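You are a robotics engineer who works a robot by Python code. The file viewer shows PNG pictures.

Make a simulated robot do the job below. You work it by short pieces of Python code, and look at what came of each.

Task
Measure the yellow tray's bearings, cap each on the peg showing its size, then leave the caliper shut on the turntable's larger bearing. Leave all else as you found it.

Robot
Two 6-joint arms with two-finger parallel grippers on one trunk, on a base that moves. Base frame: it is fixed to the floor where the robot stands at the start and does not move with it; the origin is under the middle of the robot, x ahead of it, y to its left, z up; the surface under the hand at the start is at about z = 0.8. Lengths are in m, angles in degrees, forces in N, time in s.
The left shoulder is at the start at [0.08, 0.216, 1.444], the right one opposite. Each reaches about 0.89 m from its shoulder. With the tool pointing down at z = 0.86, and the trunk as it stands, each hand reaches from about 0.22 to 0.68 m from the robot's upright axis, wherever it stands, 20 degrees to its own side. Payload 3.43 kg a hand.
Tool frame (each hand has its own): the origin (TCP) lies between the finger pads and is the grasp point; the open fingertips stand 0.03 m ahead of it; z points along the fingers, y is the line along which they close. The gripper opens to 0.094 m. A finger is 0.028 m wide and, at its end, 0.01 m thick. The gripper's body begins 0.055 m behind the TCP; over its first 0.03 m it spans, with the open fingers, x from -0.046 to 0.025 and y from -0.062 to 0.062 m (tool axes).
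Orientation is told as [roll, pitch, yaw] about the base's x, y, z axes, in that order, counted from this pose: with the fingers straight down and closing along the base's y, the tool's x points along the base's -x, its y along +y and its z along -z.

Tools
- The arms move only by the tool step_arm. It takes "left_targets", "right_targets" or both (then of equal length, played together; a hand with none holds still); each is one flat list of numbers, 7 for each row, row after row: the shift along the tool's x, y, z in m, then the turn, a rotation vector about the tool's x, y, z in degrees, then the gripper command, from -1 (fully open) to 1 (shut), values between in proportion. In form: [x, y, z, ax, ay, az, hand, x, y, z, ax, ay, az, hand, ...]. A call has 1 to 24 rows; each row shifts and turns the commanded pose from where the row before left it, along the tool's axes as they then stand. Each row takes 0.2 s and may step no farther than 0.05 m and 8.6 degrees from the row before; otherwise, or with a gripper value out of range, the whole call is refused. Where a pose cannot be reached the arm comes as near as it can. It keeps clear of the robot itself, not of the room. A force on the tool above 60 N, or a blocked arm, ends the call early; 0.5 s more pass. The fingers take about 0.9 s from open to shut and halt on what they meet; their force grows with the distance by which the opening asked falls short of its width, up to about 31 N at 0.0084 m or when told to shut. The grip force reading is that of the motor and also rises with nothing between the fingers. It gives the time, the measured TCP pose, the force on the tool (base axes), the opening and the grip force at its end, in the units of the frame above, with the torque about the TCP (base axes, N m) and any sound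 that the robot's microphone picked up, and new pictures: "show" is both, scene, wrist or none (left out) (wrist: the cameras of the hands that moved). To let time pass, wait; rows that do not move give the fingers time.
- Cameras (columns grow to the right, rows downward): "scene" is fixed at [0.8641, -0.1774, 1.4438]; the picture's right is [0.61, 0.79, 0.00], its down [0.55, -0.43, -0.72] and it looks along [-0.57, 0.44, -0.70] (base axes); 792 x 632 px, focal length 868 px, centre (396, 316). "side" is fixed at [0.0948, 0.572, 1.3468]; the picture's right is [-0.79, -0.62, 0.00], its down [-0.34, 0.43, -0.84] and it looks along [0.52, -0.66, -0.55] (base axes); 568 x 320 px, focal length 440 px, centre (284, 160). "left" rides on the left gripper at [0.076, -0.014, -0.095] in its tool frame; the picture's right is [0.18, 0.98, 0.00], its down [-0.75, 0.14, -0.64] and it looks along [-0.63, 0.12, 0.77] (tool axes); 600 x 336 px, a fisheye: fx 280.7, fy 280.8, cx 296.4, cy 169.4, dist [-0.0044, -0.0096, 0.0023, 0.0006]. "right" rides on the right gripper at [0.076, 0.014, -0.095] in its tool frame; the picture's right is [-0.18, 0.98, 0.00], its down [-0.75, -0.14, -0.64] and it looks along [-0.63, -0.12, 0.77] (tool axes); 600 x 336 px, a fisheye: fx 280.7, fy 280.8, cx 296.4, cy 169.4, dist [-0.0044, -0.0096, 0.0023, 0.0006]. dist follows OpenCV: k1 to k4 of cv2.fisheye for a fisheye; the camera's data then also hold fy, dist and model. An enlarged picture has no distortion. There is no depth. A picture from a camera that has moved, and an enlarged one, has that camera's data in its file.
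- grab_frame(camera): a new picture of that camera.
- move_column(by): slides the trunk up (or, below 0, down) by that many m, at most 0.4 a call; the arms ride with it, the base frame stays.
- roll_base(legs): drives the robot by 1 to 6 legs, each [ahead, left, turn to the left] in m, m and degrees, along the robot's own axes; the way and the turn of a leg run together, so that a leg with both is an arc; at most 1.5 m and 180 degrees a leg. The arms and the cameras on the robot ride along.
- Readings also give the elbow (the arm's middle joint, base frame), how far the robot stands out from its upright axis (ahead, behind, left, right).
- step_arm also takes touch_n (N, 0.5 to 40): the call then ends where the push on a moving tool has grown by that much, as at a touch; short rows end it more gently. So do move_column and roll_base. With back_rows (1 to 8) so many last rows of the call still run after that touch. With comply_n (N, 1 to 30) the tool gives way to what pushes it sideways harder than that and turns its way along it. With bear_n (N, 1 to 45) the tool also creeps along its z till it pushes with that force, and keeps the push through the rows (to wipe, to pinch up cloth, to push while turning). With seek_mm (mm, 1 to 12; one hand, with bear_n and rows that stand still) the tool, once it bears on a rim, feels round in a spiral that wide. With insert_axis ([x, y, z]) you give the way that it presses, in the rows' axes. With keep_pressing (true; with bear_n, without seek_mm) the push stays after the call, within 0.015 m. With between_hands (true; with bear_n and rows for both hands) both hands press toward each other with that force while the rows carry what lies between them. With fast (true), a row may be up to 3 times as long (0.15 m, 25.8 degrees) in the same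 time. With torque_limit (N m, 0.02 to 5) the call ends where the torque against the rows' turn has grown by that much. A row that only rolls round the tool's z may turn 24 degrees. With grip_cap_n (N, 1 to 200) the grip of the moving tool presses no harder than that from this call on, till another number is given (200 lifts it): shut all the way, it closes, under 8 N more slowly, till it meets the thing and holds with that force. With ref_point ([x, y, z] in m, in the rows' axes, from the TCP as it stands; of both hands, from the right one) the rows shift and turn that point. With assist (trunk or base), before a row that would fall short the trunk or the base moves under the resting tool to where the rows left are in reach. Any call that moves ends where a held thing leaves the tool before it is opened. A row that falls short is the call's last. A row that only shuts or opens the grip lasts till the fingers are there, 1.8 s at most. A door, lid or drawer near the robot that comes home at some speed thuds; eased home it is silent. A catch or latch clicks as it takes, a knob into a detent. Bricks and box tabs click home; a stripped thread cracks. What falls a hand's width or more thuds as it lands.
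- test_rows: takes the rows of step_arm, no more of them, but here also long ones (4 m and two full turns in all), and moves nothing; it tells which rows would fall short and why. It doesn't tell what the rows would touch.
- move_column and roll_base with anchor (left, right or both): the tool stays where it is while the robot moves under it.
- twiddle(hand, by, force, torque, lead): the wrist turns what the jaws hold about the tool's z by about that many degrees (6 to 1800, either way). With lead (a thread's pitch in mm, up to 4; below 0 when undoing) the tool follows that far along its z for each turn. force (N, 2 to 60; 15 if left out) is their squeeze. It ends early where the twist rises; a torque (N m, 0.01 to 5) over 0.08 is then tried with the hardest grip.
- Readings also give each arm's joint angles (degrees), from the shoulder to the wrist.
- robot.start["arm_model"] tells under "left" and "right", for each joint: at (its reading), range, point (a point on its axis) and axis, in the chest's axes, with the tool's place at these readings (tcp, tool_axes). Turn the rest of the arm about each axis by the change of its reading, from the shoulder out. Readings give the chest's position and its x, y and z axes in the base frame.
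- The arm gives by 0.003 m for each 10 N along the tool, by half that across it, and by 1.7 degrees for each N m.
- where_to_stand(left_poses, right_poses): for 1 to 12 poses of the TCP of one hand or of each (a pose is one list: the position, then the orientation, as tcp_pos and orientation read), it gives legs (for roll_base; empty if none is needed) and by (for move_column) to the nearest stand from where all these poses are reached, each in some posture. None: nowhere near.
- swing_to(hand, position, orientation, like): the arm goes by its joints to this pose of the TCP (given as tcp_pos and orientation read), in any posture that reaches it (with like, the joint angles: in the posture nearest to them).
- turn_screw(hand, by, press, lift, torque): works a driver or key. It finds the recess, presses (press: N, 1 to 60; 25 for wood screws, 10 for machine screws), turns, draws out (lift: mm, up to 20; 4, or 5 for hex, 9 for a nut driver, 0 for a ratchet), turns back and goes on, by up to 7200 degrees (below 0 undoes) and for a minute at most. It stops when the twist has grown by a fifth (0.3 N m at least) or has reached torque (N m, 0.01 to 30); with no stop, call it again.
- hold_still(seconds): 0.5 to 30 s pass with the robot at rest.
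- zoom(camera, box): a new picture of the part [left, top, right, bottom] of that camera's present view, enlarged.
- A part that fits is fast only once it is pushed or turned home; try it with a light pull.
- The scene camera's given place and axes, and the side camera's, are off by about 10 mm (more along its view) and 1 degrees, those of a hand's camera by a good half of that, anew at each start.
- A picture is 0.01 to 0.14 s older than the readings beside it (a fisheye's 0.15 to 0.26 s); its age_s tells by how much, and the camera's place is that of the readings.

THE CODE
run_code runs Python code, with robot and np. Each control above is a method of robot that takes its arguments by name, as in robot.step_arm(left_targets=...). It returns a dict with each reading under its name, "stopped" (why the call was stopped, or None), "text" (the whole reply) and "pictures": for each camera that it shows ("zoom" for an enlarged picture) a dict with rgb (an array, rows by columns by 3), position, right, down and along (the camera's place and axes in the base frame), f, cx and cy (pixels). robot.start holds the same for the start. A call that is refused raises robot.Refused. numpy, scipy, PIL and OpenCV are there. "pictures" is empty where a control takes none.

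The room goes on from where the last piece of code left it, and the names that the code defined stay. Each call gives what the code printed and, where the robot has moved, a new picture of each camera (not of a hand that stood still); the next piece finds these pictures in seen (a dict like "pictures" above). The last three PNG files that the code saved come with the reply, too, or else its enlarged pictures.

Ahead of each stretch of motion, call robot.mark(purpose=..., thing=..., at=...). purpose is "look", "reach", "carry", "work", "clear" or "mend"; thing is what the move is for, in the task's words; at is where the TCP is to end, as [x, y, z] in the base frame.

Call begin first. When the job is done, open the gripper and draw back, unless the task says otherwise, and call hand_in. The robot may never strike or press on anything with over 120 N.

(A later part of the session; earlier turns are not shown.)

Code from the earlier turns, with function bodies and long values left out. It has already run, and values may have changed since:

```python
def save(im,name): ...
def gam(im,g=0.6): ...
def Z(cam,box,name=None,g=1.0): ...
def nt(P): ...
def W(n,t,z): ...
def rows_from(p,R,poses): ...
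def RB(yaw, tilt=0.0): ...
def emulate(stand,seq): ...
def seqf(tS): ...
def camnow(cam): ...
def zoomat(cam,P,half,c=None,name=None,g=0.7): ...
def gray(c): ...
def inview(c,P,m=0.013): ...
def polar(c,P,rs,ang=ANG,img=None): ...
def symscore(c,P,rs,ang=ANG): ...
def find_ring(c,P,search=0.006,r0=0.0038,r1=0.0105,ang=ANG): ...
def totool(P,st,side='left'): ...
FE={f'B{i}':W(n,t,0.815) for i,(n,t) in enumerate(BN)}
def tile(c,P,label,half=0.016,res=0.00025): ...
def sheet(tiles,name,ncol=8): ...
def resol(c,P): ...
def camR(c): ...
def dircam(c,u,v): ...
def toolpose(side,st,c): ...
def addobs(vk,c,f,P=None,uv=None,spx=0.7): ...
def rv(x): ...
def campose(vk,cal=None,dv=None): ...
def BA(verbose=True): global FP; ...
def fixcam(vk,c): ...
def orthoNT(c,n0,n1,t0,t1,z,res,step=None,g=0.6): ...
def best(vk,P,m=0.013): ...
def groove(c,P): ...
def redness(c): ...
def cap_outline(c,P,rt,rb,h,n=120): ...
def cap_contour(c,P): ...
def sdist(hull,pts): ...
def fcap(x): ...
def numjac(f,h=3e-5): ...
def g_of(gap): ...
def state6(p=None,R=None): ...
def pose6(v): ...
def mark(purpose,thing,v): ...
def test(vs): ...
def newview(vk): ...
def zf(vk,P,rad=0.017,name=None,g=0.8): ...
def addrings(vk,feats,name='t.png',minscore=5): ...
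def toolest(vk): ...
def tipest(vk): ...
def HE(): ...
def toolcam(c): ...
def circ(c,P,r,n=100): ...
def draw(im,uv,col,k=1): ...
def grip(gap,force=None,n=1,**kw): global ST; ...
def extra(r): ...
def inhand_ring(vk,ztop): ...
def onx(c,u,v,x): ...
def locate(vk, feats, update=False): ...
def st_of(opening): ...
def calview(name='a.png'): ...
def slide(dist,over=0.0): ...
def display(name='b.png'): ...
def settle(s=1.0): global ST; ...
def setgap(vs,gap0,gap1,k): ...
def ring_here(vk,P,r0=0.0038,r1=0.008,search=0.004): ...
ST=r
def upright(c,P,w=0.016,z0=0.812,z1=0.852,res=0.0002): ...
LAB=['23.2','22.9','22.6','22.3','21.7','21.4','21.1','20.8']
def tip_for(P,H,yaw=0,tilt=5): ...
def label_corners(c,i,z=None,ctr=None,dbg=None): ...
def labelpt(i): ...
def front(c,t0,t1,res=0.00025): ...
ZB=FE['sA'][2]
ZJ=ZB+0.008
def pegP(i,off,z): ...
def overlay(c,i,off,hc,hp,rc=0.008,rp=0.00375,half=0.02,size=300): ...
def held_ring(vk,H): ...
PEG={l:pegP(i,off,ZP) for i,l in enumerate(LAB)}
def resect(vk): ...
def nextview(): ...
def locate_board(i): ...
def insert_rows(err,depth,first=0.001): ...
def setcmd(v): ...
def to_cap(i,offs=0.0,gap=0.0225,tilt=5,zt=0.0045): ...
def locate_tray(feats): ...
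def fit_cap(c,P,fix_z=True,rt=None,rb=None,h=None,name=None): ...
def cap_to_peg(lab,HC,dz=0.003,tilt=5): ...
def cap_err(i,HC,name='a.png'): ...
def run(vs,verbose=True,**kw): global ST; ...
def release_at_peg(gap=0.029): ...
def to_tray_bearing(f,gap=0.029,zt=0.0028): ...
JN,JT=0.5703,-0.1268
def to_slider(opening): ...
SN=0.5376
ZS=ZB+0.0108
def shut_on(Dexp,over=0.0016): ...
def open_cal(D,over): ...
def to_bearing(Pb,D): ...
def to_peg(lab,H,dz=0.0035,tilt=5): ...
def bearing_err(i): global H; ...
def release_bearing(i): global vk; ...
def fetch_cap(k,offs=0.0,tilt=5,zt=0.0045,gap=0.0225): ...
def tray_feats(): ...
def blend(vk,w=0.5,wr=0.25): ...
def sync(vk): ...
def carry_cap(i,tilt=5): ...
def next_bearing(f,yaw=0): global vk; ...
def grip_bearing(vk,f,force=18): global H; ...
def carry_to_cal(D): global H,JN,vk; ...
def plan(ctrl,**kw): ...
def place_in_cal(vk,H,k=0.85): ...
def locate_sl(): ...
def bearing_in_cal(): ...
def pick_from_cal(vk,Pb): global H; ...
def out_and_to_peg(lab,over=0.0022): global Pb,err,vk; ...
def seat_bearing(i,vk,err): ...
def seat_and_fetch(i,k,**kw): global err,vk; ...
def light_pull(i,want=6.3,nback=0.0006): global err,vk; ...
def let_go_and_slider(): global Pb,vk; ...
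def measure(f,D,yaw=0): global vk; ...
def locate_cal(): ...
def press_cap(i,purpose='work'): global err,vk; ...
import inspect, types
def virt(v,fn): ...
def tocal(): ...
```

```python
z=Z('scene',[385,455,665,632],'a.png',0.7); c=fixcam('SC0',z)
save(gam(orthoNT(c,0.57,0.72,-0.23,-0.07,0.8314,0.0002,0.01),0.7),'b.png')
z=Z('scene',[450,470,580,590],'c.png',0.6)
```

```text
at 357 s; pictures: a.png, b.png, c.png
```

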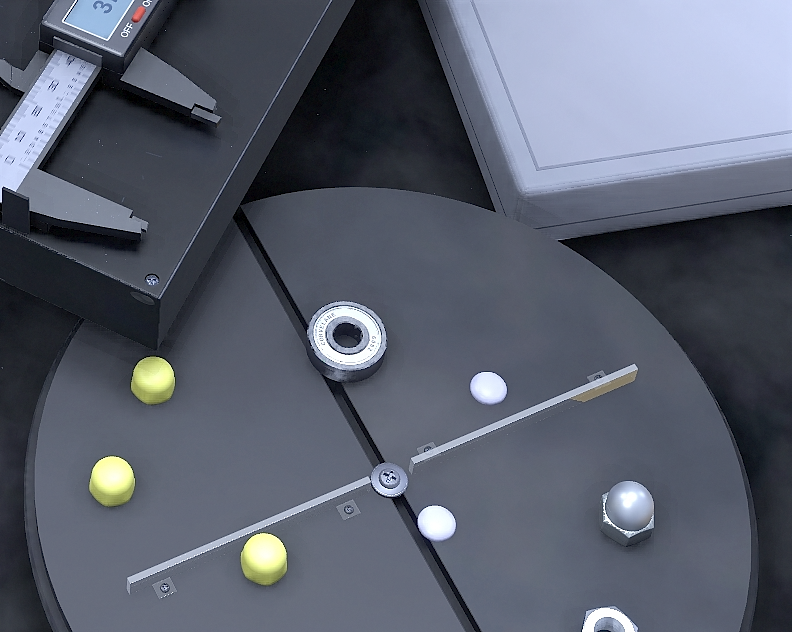

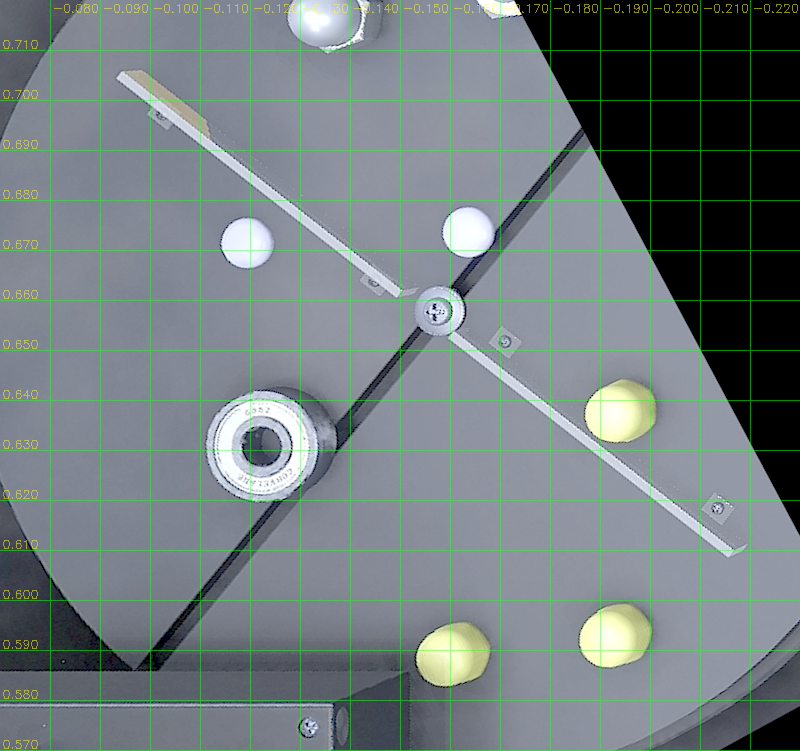

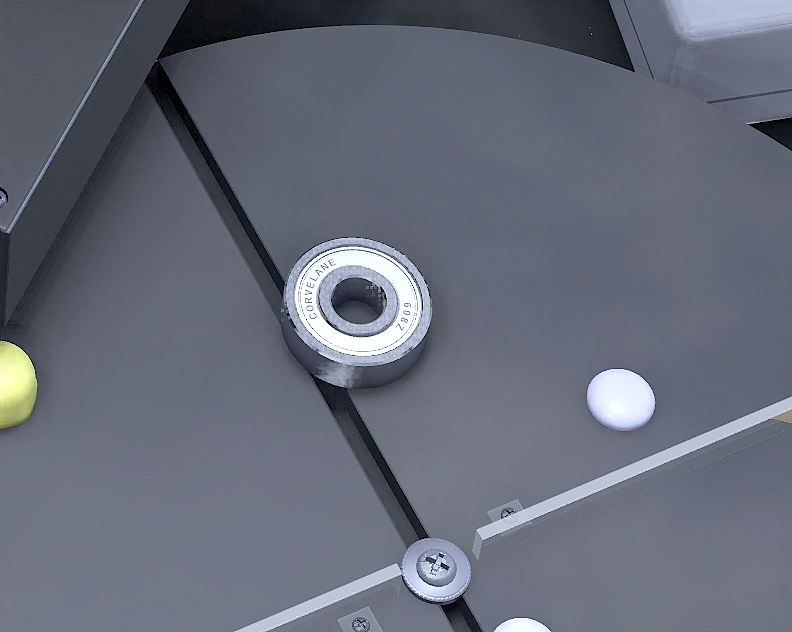

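```python
ZT=0.8314; c8=nt(FE['T608'])
def to_t608():
    v=state6(); e=np.array([c8[0],c8[1],ZT+0.0045,-90,5,0.029])
    vs=plan([(v[0],v[1],0.860,0,5,0),(v[0]-0.04,v[1],0.875,-6,5,0),(e[0]+0.04,e[1],0.888,-84,5,0),(e[0],e[1],0.874,-90,5,0),(e[0],e[1],0.852,-90,5,0),e],vmax=0.044,acc=0.4)
    return setgap(vs,0.029,0.029,0)
vs=to_t608(); t_=test(vs); print(len(vs),t_); print(np.round(np.array(vs),3))
if 'every row' in t_:
    r=release_at_peg(); vk=locate_board(0); blend(vk,0.4); c=zf(vk,PEG[LAB[0]],0.02,'c.png',0.7)
    vs=to_t608(); mark('reach',"the turntable's larger bearing",vs[-1]); r=run(vs)
    vk=nextview(); addrings(vk,['T608','T626']); resect(vk)
    print('tip - bearing mm',np.round((tipest(vk)-c8+[0,0,0.007])*1e3,1)); Z('left',[235,60,365,190],'a.png',0.7)
```

```text
18 every row is in reach
[[  1.025  -0.127   0.846  -0.214   5.      0.029]
 [  1.006  -0.127   0.868  -3.005   5.      0.029]
 [  0.971  -0.127   0.873 -10.463   5.      0.029]
 [  0.939  -0.127   0.876 -17.983   5.      0.029]
 [  0.908  -0.127   0.878 -25.503   5.      0.029]
 [  0.877  -0.127   0.879 -33.023   5.      0.029]
 [  0.847  -0.127   0.881 -40.542   5.      0.029]
 [  0.817  -0.127   0.882 -48.062   5.      0.029]
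 [  0.786  -0.127   0.883 -55.582   5.      0.029]
 [  0.756  -0.127   0.884 -63.102   5.      0.029]
 [  0.725  -0.127   0.885 -70.622   5.      0.029]
 [  0.693  -0.127   0.884 -78.142   5.      0.029]
 [  0.659  -0.127   0.883 -85.662   5.      0.029]
 [  0.632  -0.127   0.866 -89.954   5.      0.029]
 [  0.632  -0.127   0.845 -90.      5.      0.029]
 [  0.632  -0.127   0.836 -90.      5.      0.029]
 [  0.632  -0.127   0.836 -90.      5.      0.029]
 [  0.632  -0.127   0.836 -90.      5.      0.029]]
t=358.4 grip tip [ 1.0266 -0.1286  0.8317] F [-0.  -0.3 -0.4] gap 0.0289 gf 0.1 stop None 
L159 tip [ 1.0266 -0.1286  0.8327] cmd [ 1.026  -0.1269  0.8328] n 12 cost 8.7 ori [ 0.02 -5.07  0.06]
t=362.1 rows=18 tip [ 0.6305 -0.1271  0.8351] err mm [-1.5 -0.5 -0.8] ori [0.0, -4.8, -67.4] F(ntz) [ 0.  -1.   0.1] gap 0.0289 gf 0.0 trunk 1.3889 
L160 tip [ 0.6314 -0.1275  0.8355] cmd [ 0.632  -0.1265  0.8359] n 1 cost 0.7 ori [  0.08  -4.88 -90.07]
tip - bearing mm [-0.6 -1.   4.1]
at 362 s; pictures: scene, left, side, c.png, t.png, a.png
```

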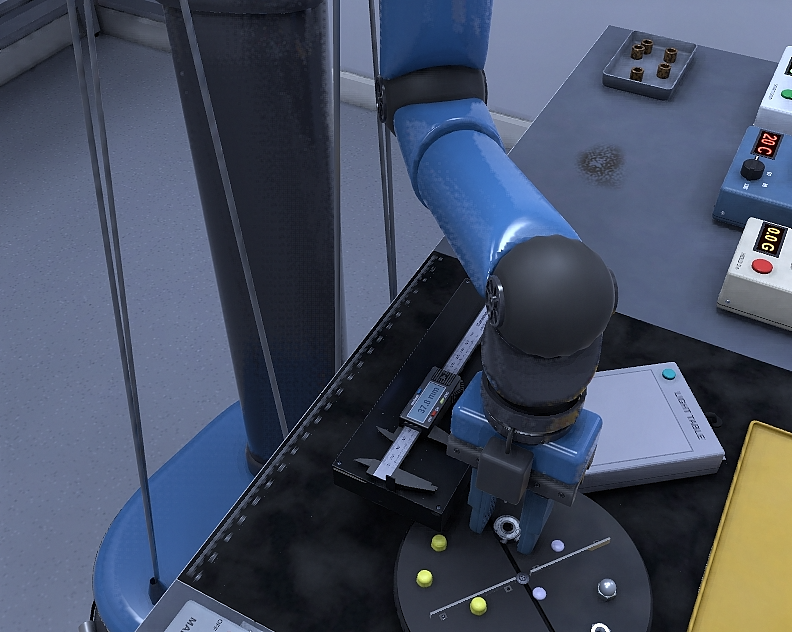

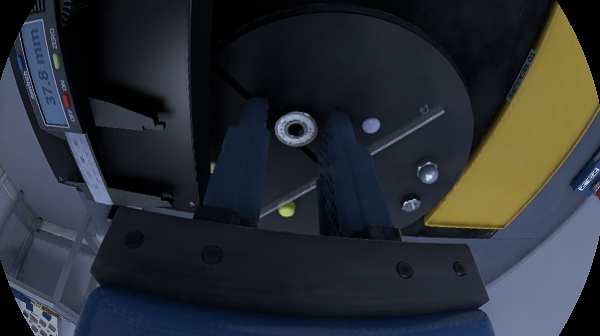

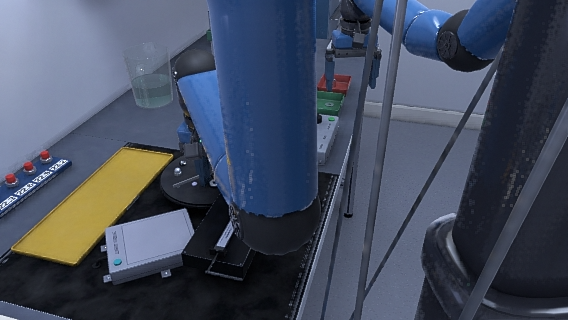

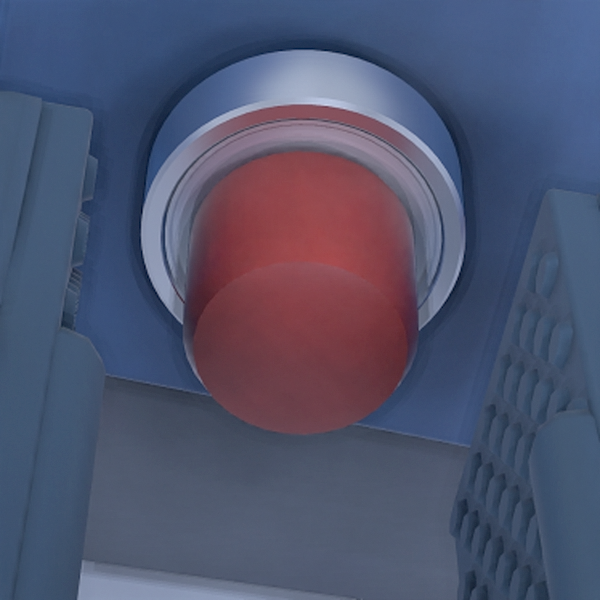

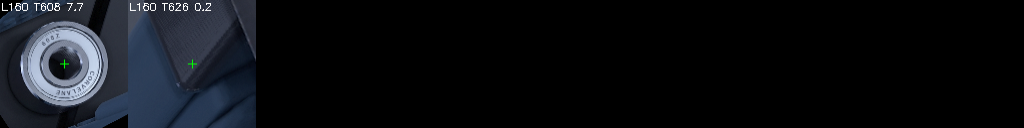

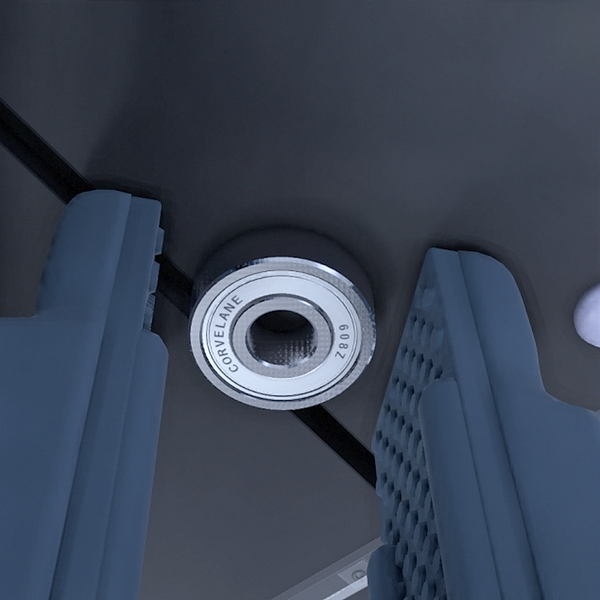

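```python
a=tipest(vk); v=state6(); e=v.copy(); e[2]-=a[2]-(ZT+0.0027); e[0]+=0.0003
e2=e.copy(); e2[5]=0
r=run([e,e2],grip_cap_n=18)
CALF=['sB','T626']
vk=nextview(); resect(vk)
H,Pf,s,c=inhand_ring(vk,ZT+0.007); print('in hand',H,nt(Pf),round(s,1))
Z('left',[235,60,365,190],'a.png',0.7)
JN=0.5443+0.0020+0.0108+(0.022+0.0040)/2
def tocal():
    v=state6()
    return plan([(v[0],v[1],0.875,-90,5,0),(v[0]-0.002,v[1],0.903,-90,5,0),(0.595,JT,0.907,-90,5,0),(JN,JT,0.901,-90,5,0),(JN,JT,ZB+0.0155,-90,5,0)],vmax=0.022)
vs=tocal(); print(test(vs)); print(np.round(np.array(vs),4))
```

```text
t=363.0 rows=2 tip [ 0.6304 -0.1276  0.8345] err mm [-1.9 -1.1  0.1] ori [-0.1, -4.8, -67.4] F(ntz) [-0.8 -0.5  0.6] gap 0.0211 gf 13.7 trunk 1.389 
L161 tip [ 0.6315 -0.127   0.8345] cmd [ 0.6323 -0.1265  0.8345] n 0 cost 0.0 ori [  0.03  -4.88 -90.11]
in hand [ 0.0005 -0.0001  0.026 ] [ 0.6314 -0.1262  0.8384] 3.7
every row is in reach
[[  0.6323  -0.1265   0.8415 -90.       5.       0.    ]
 [  0.6322  -0.1265   0.8574 -90.       5.       0.    ]
 [  0.6318  -0.1265   0.8769 -90.       5.       0.    ]
 [  0.6293  -0.1265   0.8962 -90.       5.       0.    ]
 [  0.6126  -0.1267   0.905  -90.       5.       0.    ]
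 [  0.5931  -0.1268   0.9056 -90.       5.       0.    ]
 [  0.576   -0.1268   0.9011 -90.       5.       0.    ]
 [  0.5705  -0.1268   0.8916 -90.       5.       0.    ]
 [  0.5701  -0.1268   0.887  -90.       5.       0.    ]
 [  0.5701  -0.1268   0.887  -90.       5.       0.    ]
 [  0.5701  -0.1268   0.887  -90.       5.       0.    ]]
at 363 s; pictures: scene, left, side, a.png
```

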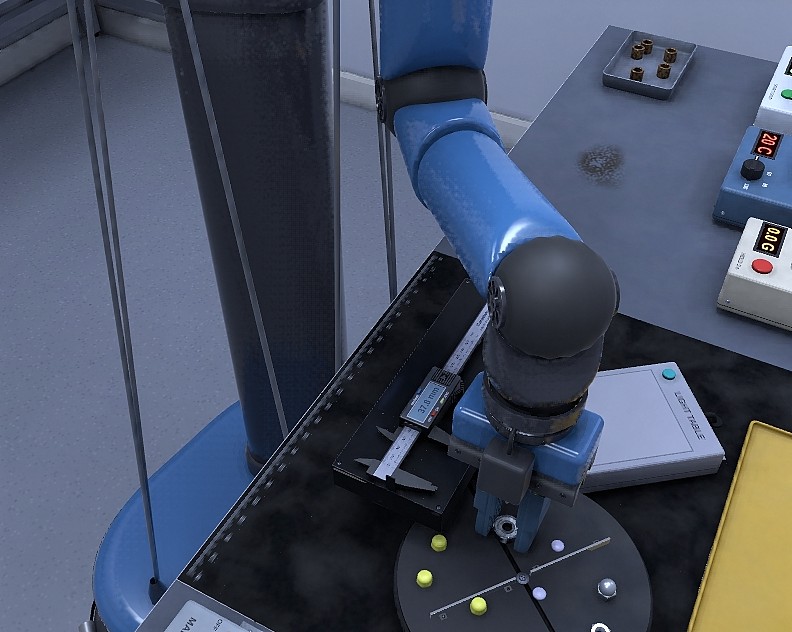

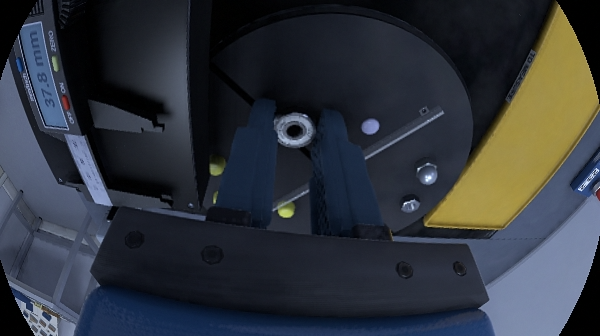

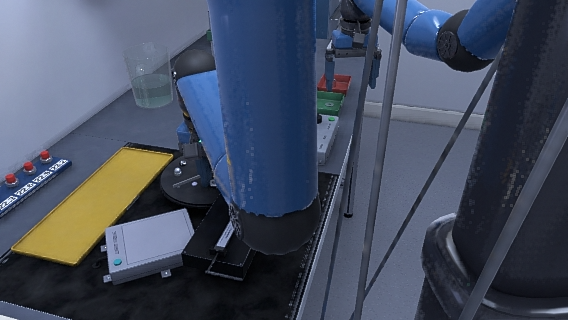

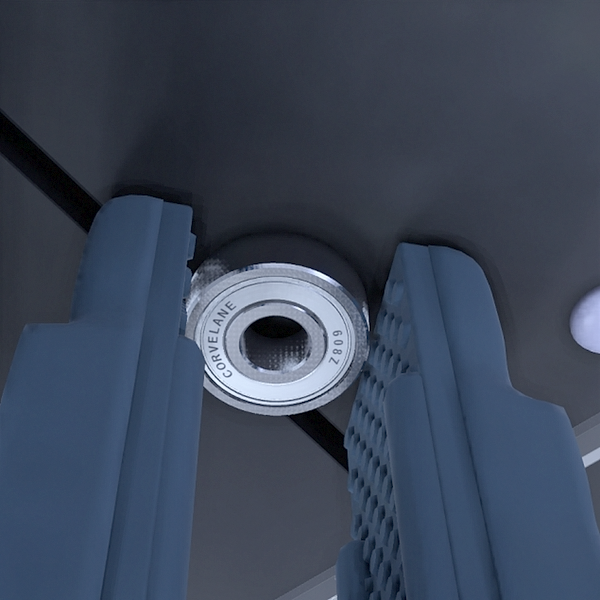

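```python
JN=0.5705
vs=tocal(); mark('carry',"the turntable's larger bearing, to the caliper",vs[-1]); r=run(vs)
vk=locate_cal(); H2,Pf,s,c=held_ring(vk,H); print(H2,nt(Pf),'JN',JN); H=H2
vk=place_in_cal(vk,H)
calview()
```

```text
t=365.5 rows=11 tip [ 0.572  -0.1266  0.8886] err mm [1.5 0.2 1.6] ori [-0.1, -4.8, -67.4] F(ntz) [-0.2 -0.7 -0.5] gap 0.0212 gf 18.4 trunk 1.3889 
L162 tip [ 0.5711 -0.1269  0.8889] cmd [ 0.5705 -0.1268  0.887 ] n 3 cost 2.6 ori [ -0.05  -4.86 -90.08]
[ 0.0005 -0.0001  0.026 ] [ 0.571  -0.1261  0.8929] JN 0.5705
t=366.8 rows=6 tip [ 0.5691 -0.1269  0.8743] err mm [-0.9 -0.4  1.5] ori [-0.1, -4.8, -67.4] F(ntz) [-0.8 -0.3  2. ] gap 0.0212 gf 17.9 trunk 1.389 
L163 tip [ 0.5705 -0.127   0.8749] cmd [ 0.57   -0.1265  0.8728] n 2 cost 1.6 ori [  0.02  -4.8  -90.08]
bearing bottom over block mm 0.3 centre [ 0.5704 -0.1261  0.8788]
at 367 s; pictures: scene, left, side, t.png, a.png
```

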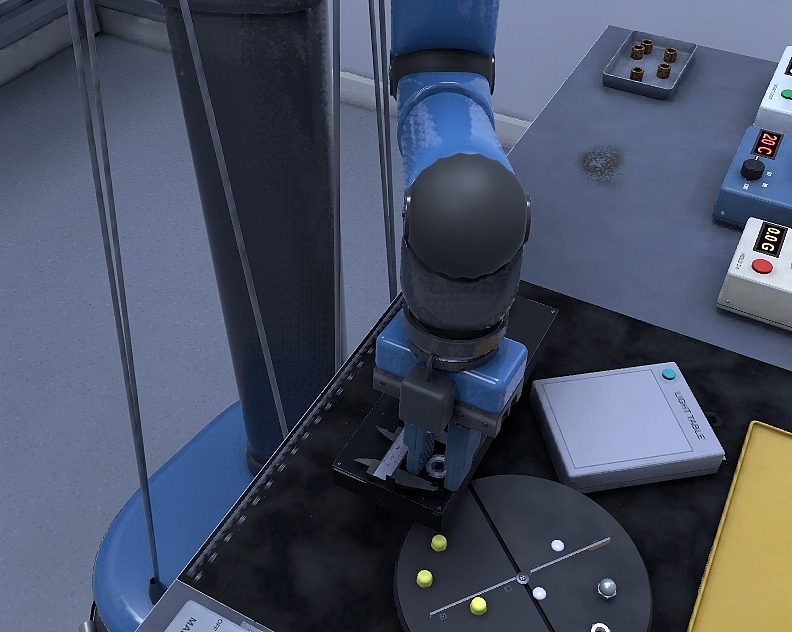

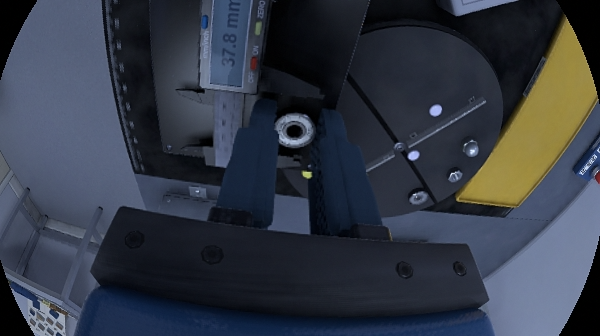

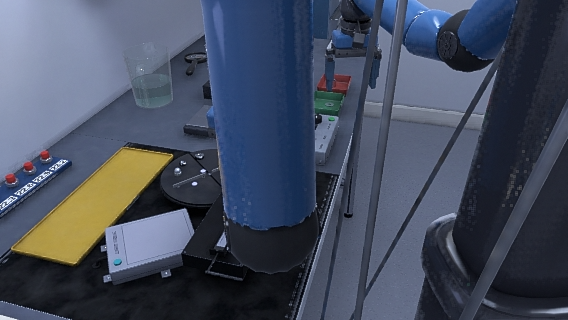

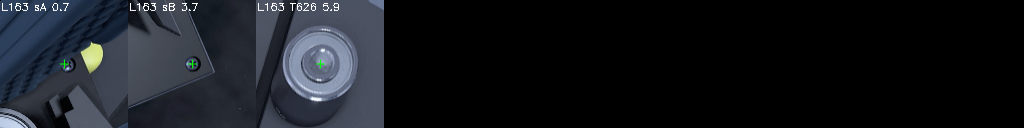

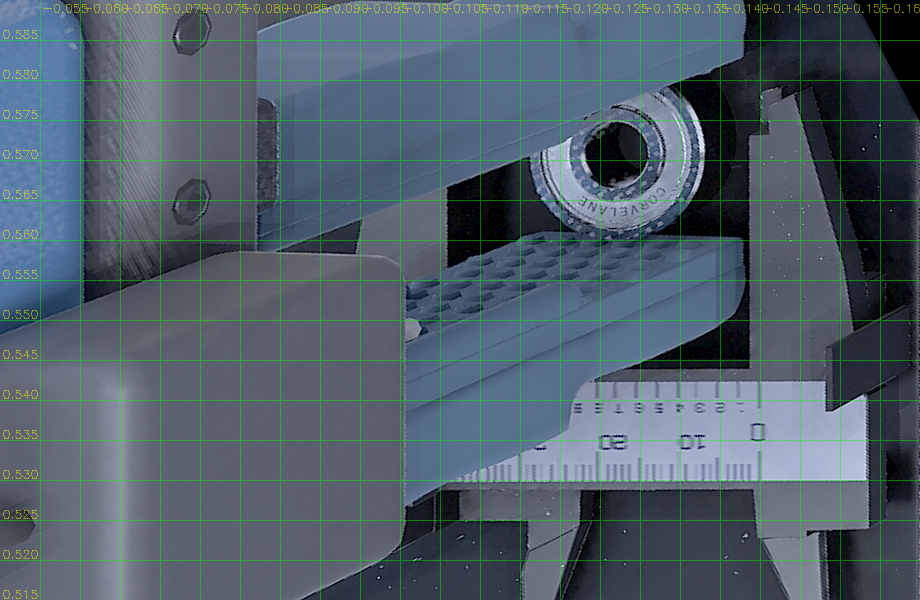

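```python
def locate_sl():
    vk=nextview(); addrings(vk,['T626']); resect(vk); return vk
ok=let_go_and_slider(); print(ok)
if ok: shut_on(0.022,0.0024)
else: calview()
```

```text
t=367.8 rows=2 tip [ 0.5693 -0.127   0.8739] err mm [-1.  -0.2 -0.1] ori [-0.1, -4.8, -67.4] F(ntz) [ 0.7 -0.5 -0.6] gap 0.0261 gf 0.0 trunk 1.3889 
bearing [ 0.5706 -0.1265  0.8785] 4.2
t=369.7 rows=9 tip [ 0.5388 -0.0849  0.889 ] err mm [ 1.2 -1.5  6.7] ori [-0.2, -5.1, -67.3] F(ntz) [ 2.3 -1.2 18.5] gap 0.0338 gf 0.1 trunk 1.3891 
L164 tip [ 0.5384 -0.0848  0.8892] cmd [ 0.5376 -0.0834  0.8823] n 1 cost 0.1 ori [ -0.3   -5.06 -90.01]
False
at 370 s; pictures: scene, left, side, t.png, a.png
```

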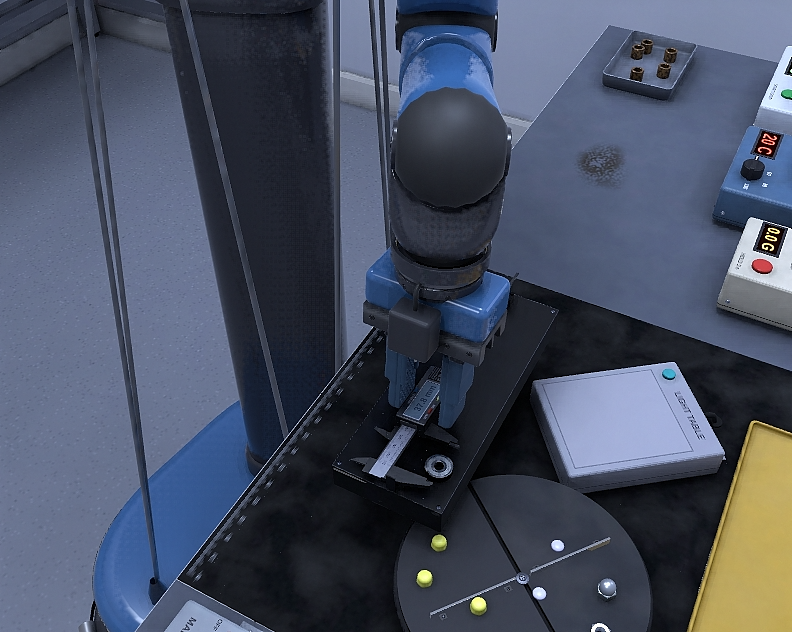

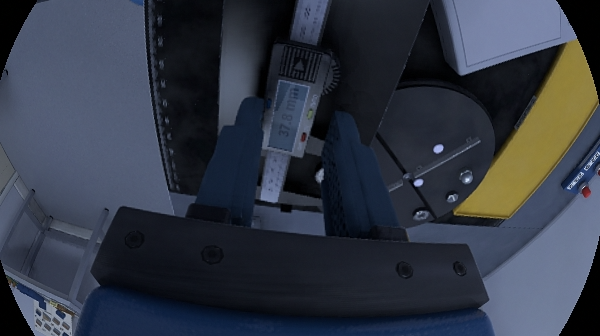

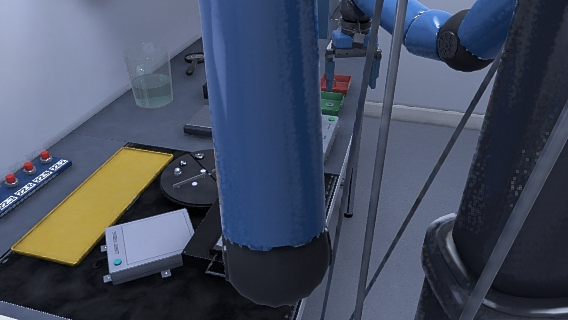

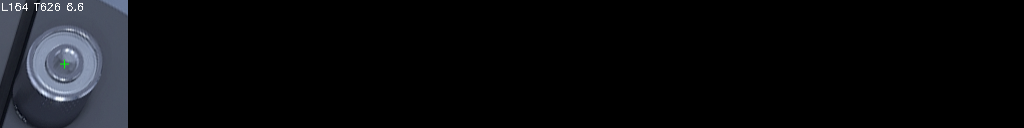

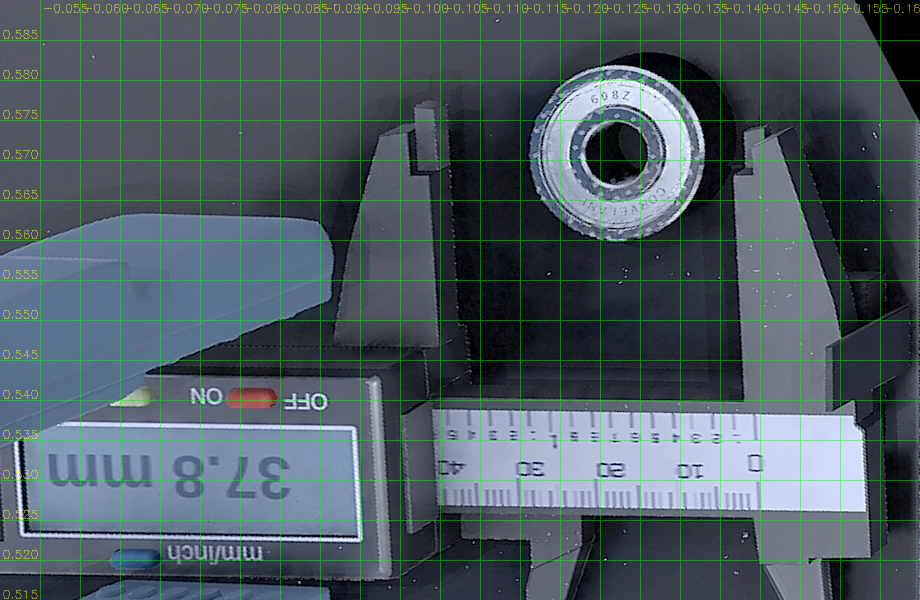

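```python
z=Z('scene',[340,350,480,500],'a.png',0.6)
z=Z('left',[225,40,365,200],'b.png',0.6)
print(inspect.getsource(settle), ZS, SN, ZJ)
```

```text
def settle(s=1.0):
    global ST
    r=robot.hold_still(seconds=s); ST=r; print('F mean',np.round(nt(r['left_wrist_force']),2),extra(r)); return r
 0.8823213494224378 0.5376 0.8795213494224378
at 370 s; pictures: a.png, b.png
```

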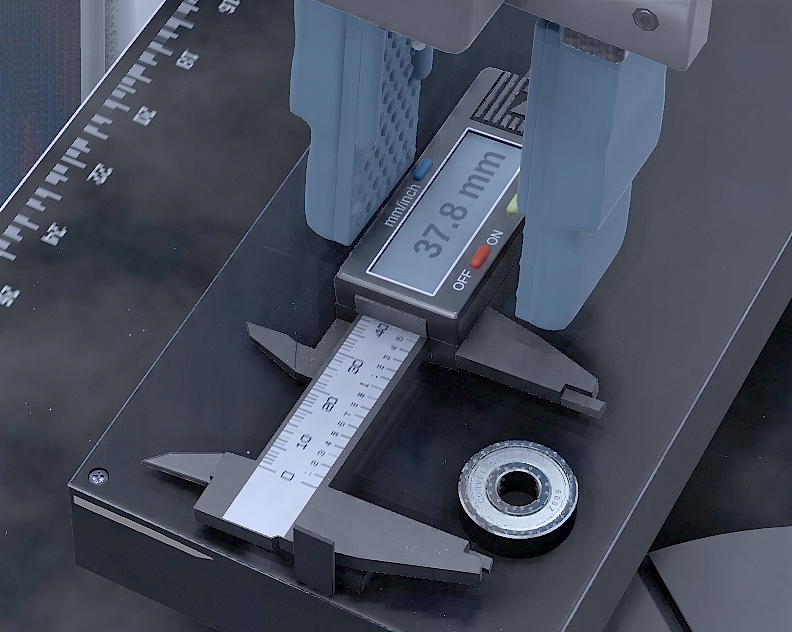

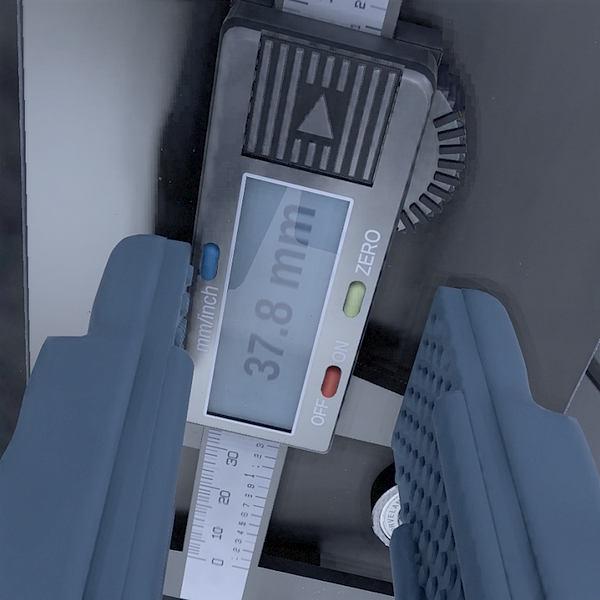

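```python
v=state6(); mark('mend',"the caliper's slider",np.array([SN,v[1],ZS,-90,5,0.041]))
vs=[np.array([SN,v[1],z_,-90,5,g_]) for z_,g_ in [(0.8885,0.034),(0.8925,0.034),(0.893,0.041),(0.893,0.041)]]
r=run(vs,grip_cap_n=200)
c=calview()
if ST['left_finger_gap']>0.0395 and abs(ST['left_wrist_force'][2])<2:
    vs=[np.array([SN,v[1],z_,-90,5,0.041]) for z_ in (0.890,0.886,0.8832,ZS,ZS)]
    r=run(vs,touch_n=5); vk=locate_sl(); calview(); z=Z('left',[225,40,365,200],'b.png',0.6)
```

```text
t=370.8 rows=4 tip [ 0.5384 -0.0831  0.8929] err mm [ 0.8  0.3 -0.1] ori [-0.2, -4.8, -67.3] F(ntz) [-0.1  0.3 -0.3] gap 0.0414 gf 0.1 trunk 1.3889 
t=372.0 rows=5 tip [ 0.5383 -0.0855  0.8825] err mm [ 0.7 -2.1  0.2] ori [-0.2, -4.8, -67.3] F(ntz) [-1.  -0.2  0.4] gap 0.0414 gf 0.0 trunk 1.3889 
L165 tip [ 0.5382 -0.0841  0.8826] cmd [ 0.5376 -0.0834  0.8823] n 1 cost 0.2 ori [ -0.22  -4.92 -89.98]
at 372 s; pictures: scene, left, side, t.png, a.png, b.png
```

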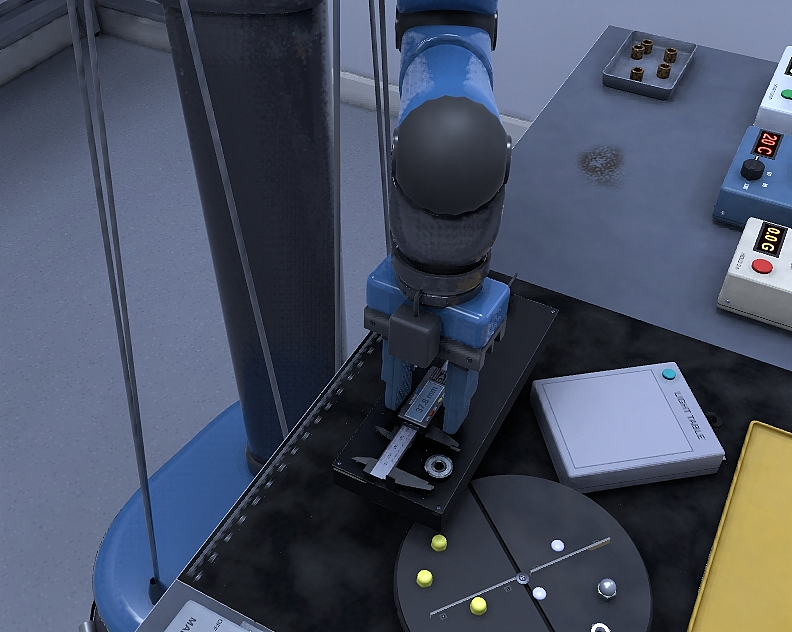

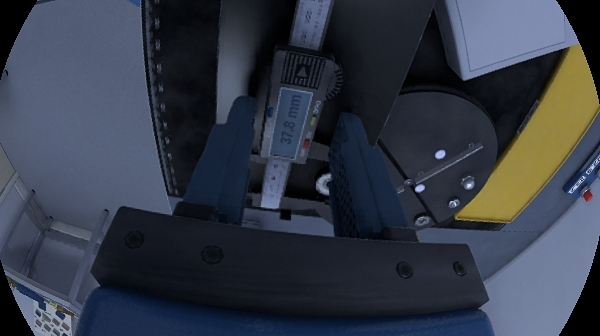

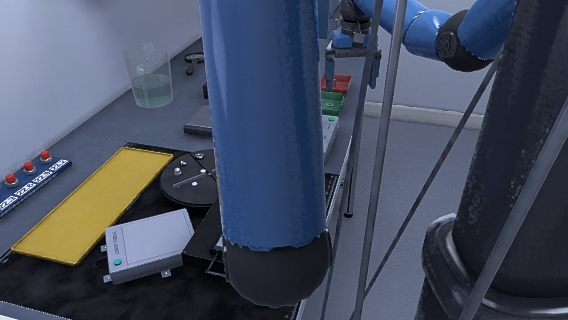

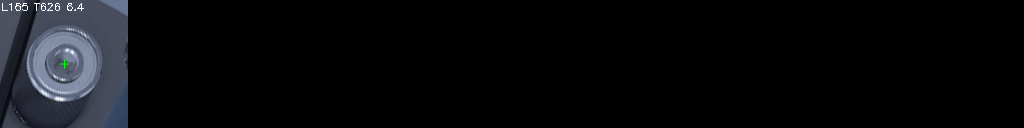

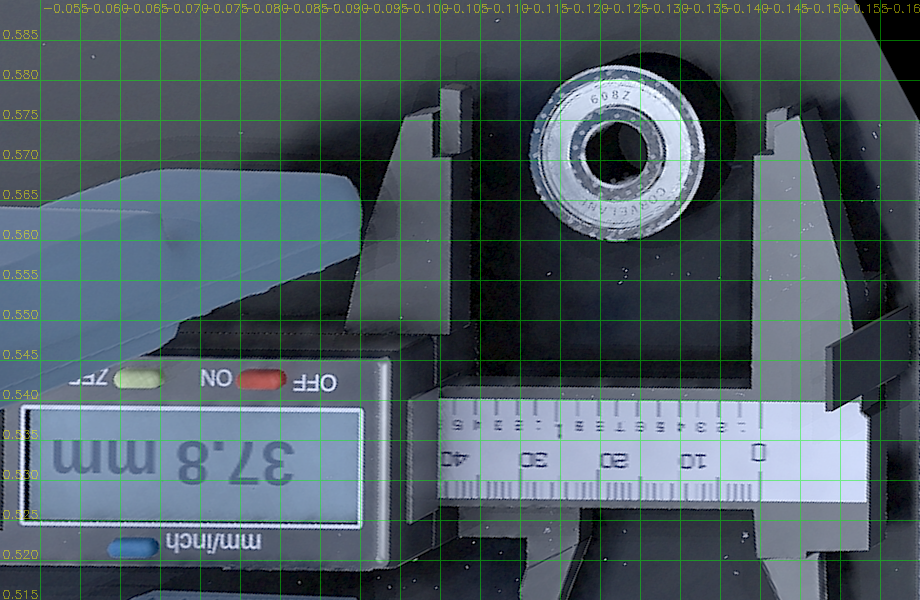

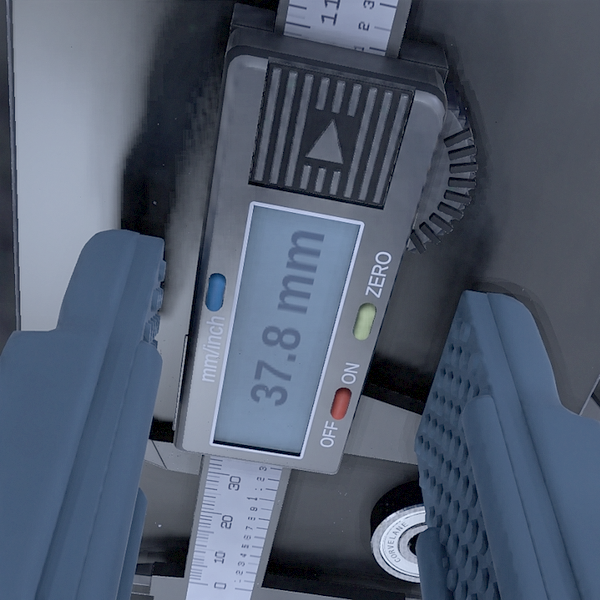

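```python
shut_on(0.022,0.0024)
```

```text
t=373.6 grip tip [ 0.5377 -0.0832  0.882 ] F [-2.4 -0.2  0.6] gap 0.0264 gf 7.6 stop None 
t=375.2 rows=7 tip [ 0.5379 -0.101   0.8827] err mm [0.3 0.6 0.4] ori [-0.1, -5.1, -67.1] F(ntz) [-0.7  3.  -0.2] gap 0.0264 gf 7.9 trunk 1.3885 
F mean [0.47 5.01 0.7 ]
at 376 s; pictures: scene, left, side, a.png, b.png
```

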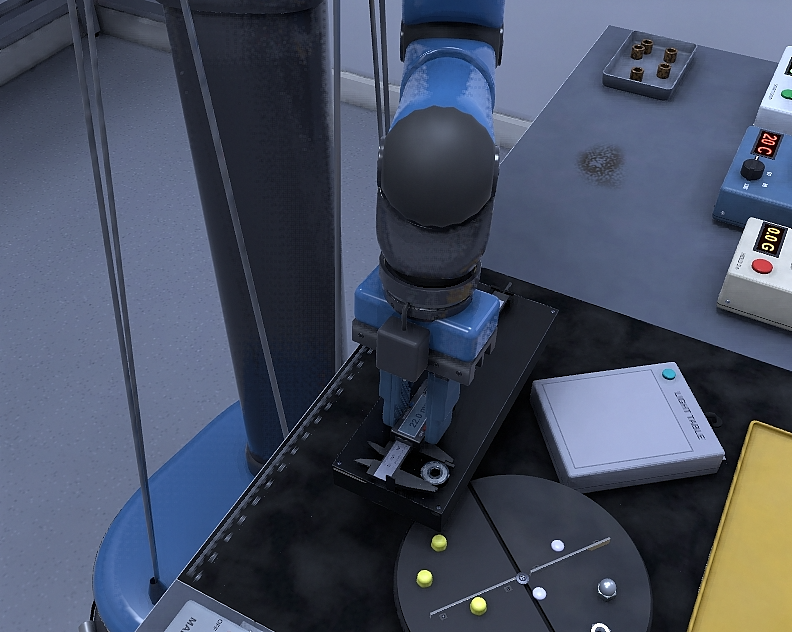

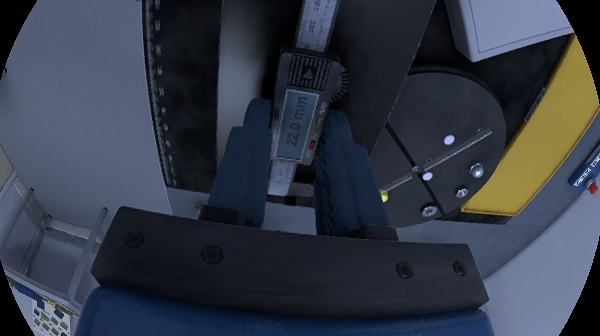

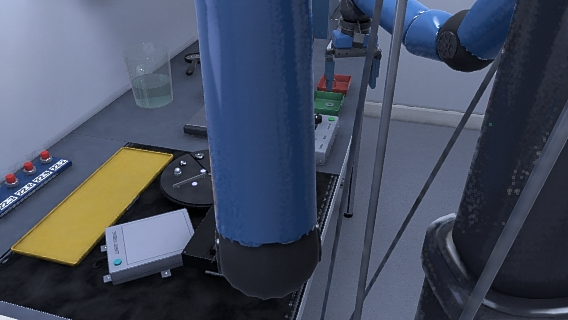

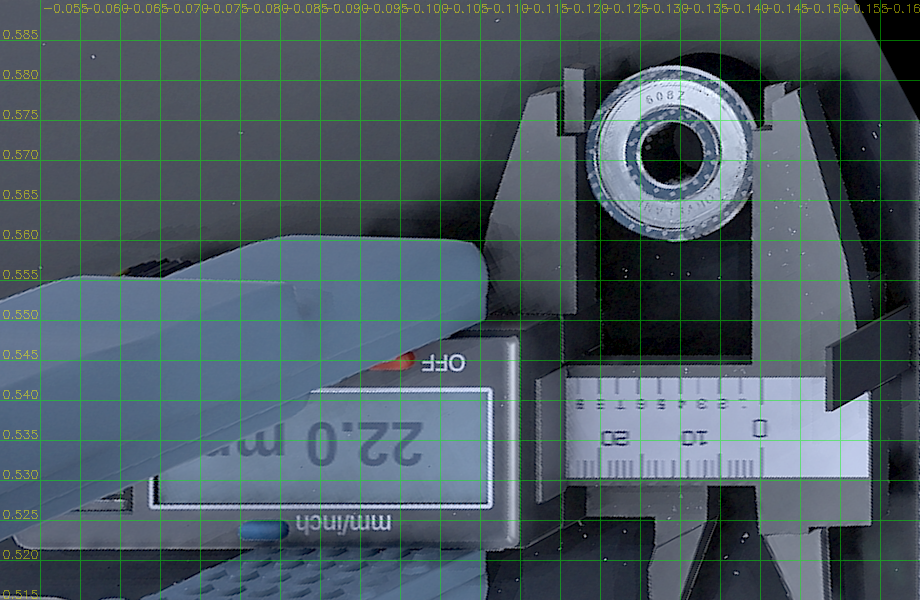

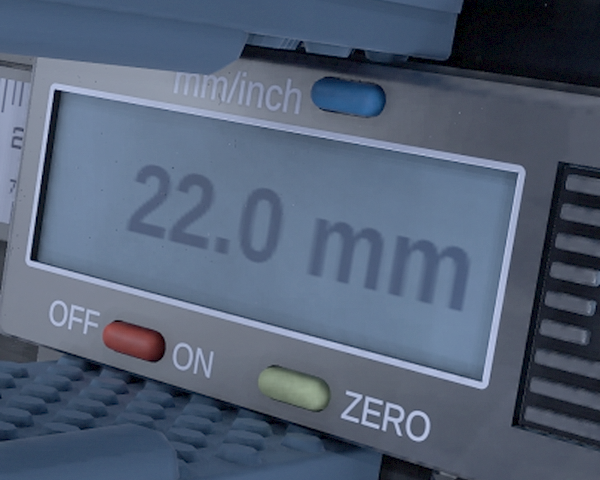

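```python
v=state6(); v[5]=0.044; mark('clear',"the caliper, left shut on the bearing",v)
r=grip(0.044,200); calview(); display()
```

```text
t=377.6 grip tip [ 0.5381 -0.1011  0.8824] F [ 0.  -0.4  0. ] gap 0.0442 gf 0.3 stop None
at 378 s; pictures: scene, left, side, a.png, b.png
```

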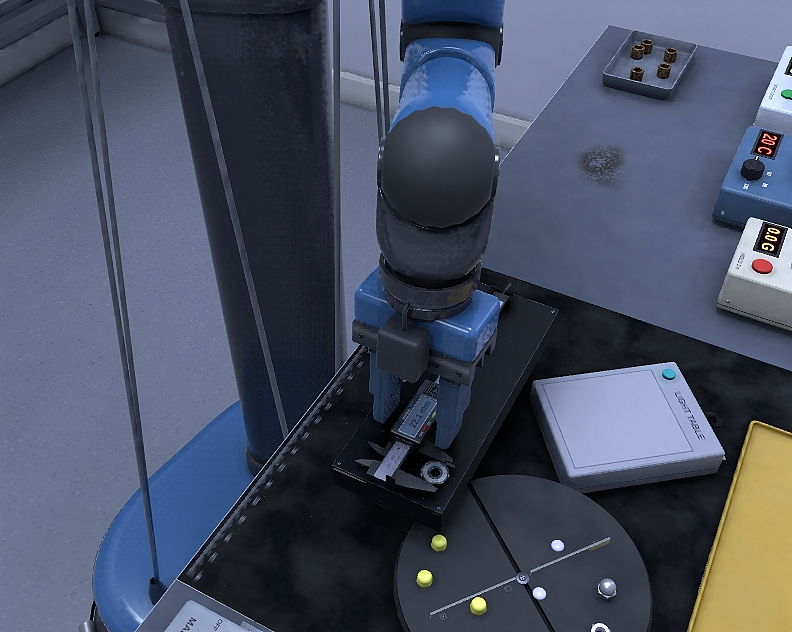

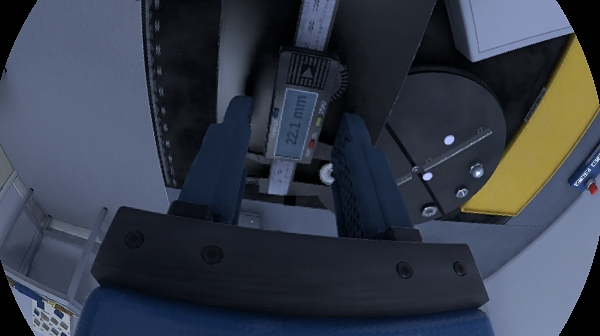

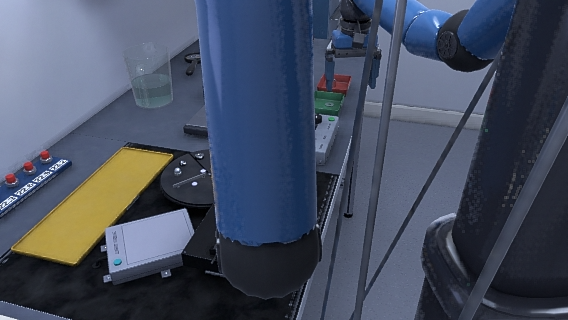

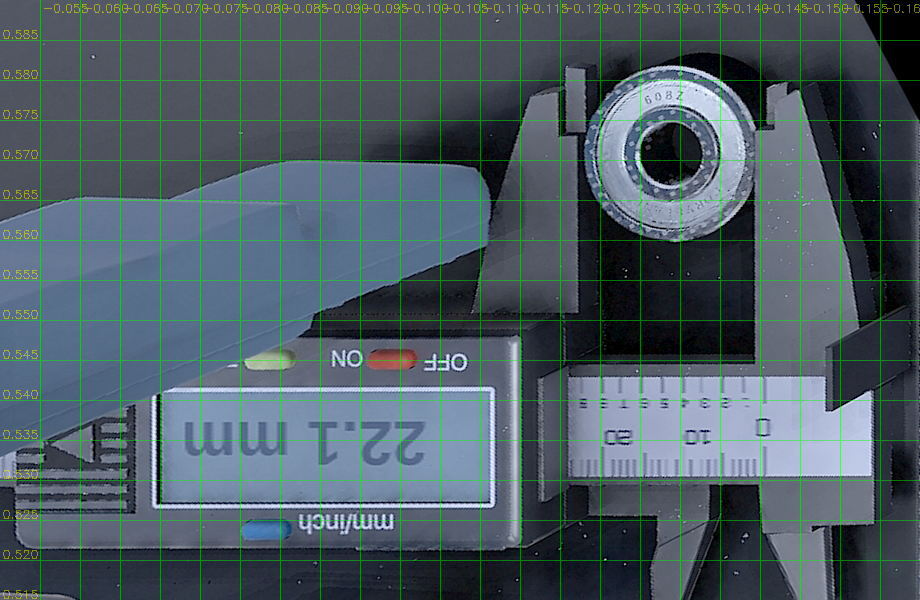

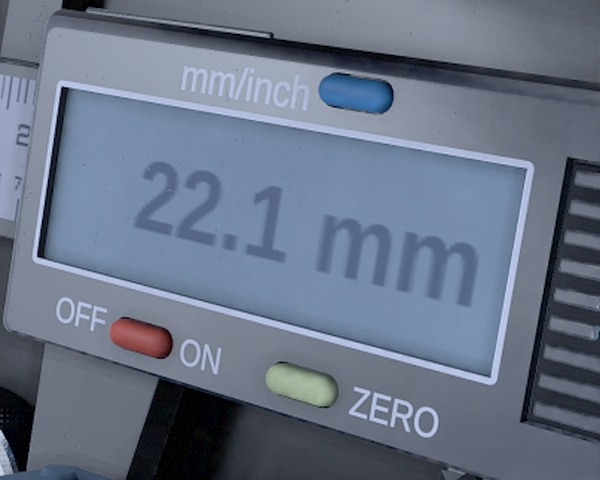

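```python
v=state6(); e=v+np.array([0,-0.0036,-0.0004,0,0,0]); mark('mend',"the caliper, shut on the bearing",e)
r=grip(0.0,8)
v=state6()
seq=[(0.0007,0.0002,0),(0.0014,0.0004,0),(0.0020,0.0004,0),(0.0024,0.0004,0),(0.0028,0.0004,0.044),(0.0032,0.0004,0.044),(0.0035,0.0003,0.044),(0.0036,0.0002,0.044)]
vs=[np.array([v[0],v[1]-a_,v[2]-b_,v[3],v[4],g_]) for a_,b_,g_ in seq]
r=run(vs); calview(); display()
```

```text
t=379.4 grip tip [ 0.5379 -0.1011  0.8829] F [-1.3  0.1 -0.8] gap 0.0266 gf 8.3 stop None 
t=381.6 rows=8 tip [ 0.5376 -0.1049  0.8819] err mm [ 0.   0.3 -0.2] ori [0.1, -5.1, -67.2] F(ntz) [-0.3 -0.1  0.3] gap 0.0444 gf 0.1 trunk 1.3876
at 382 s; pictures: scene, left, side, a.png, b.png
```

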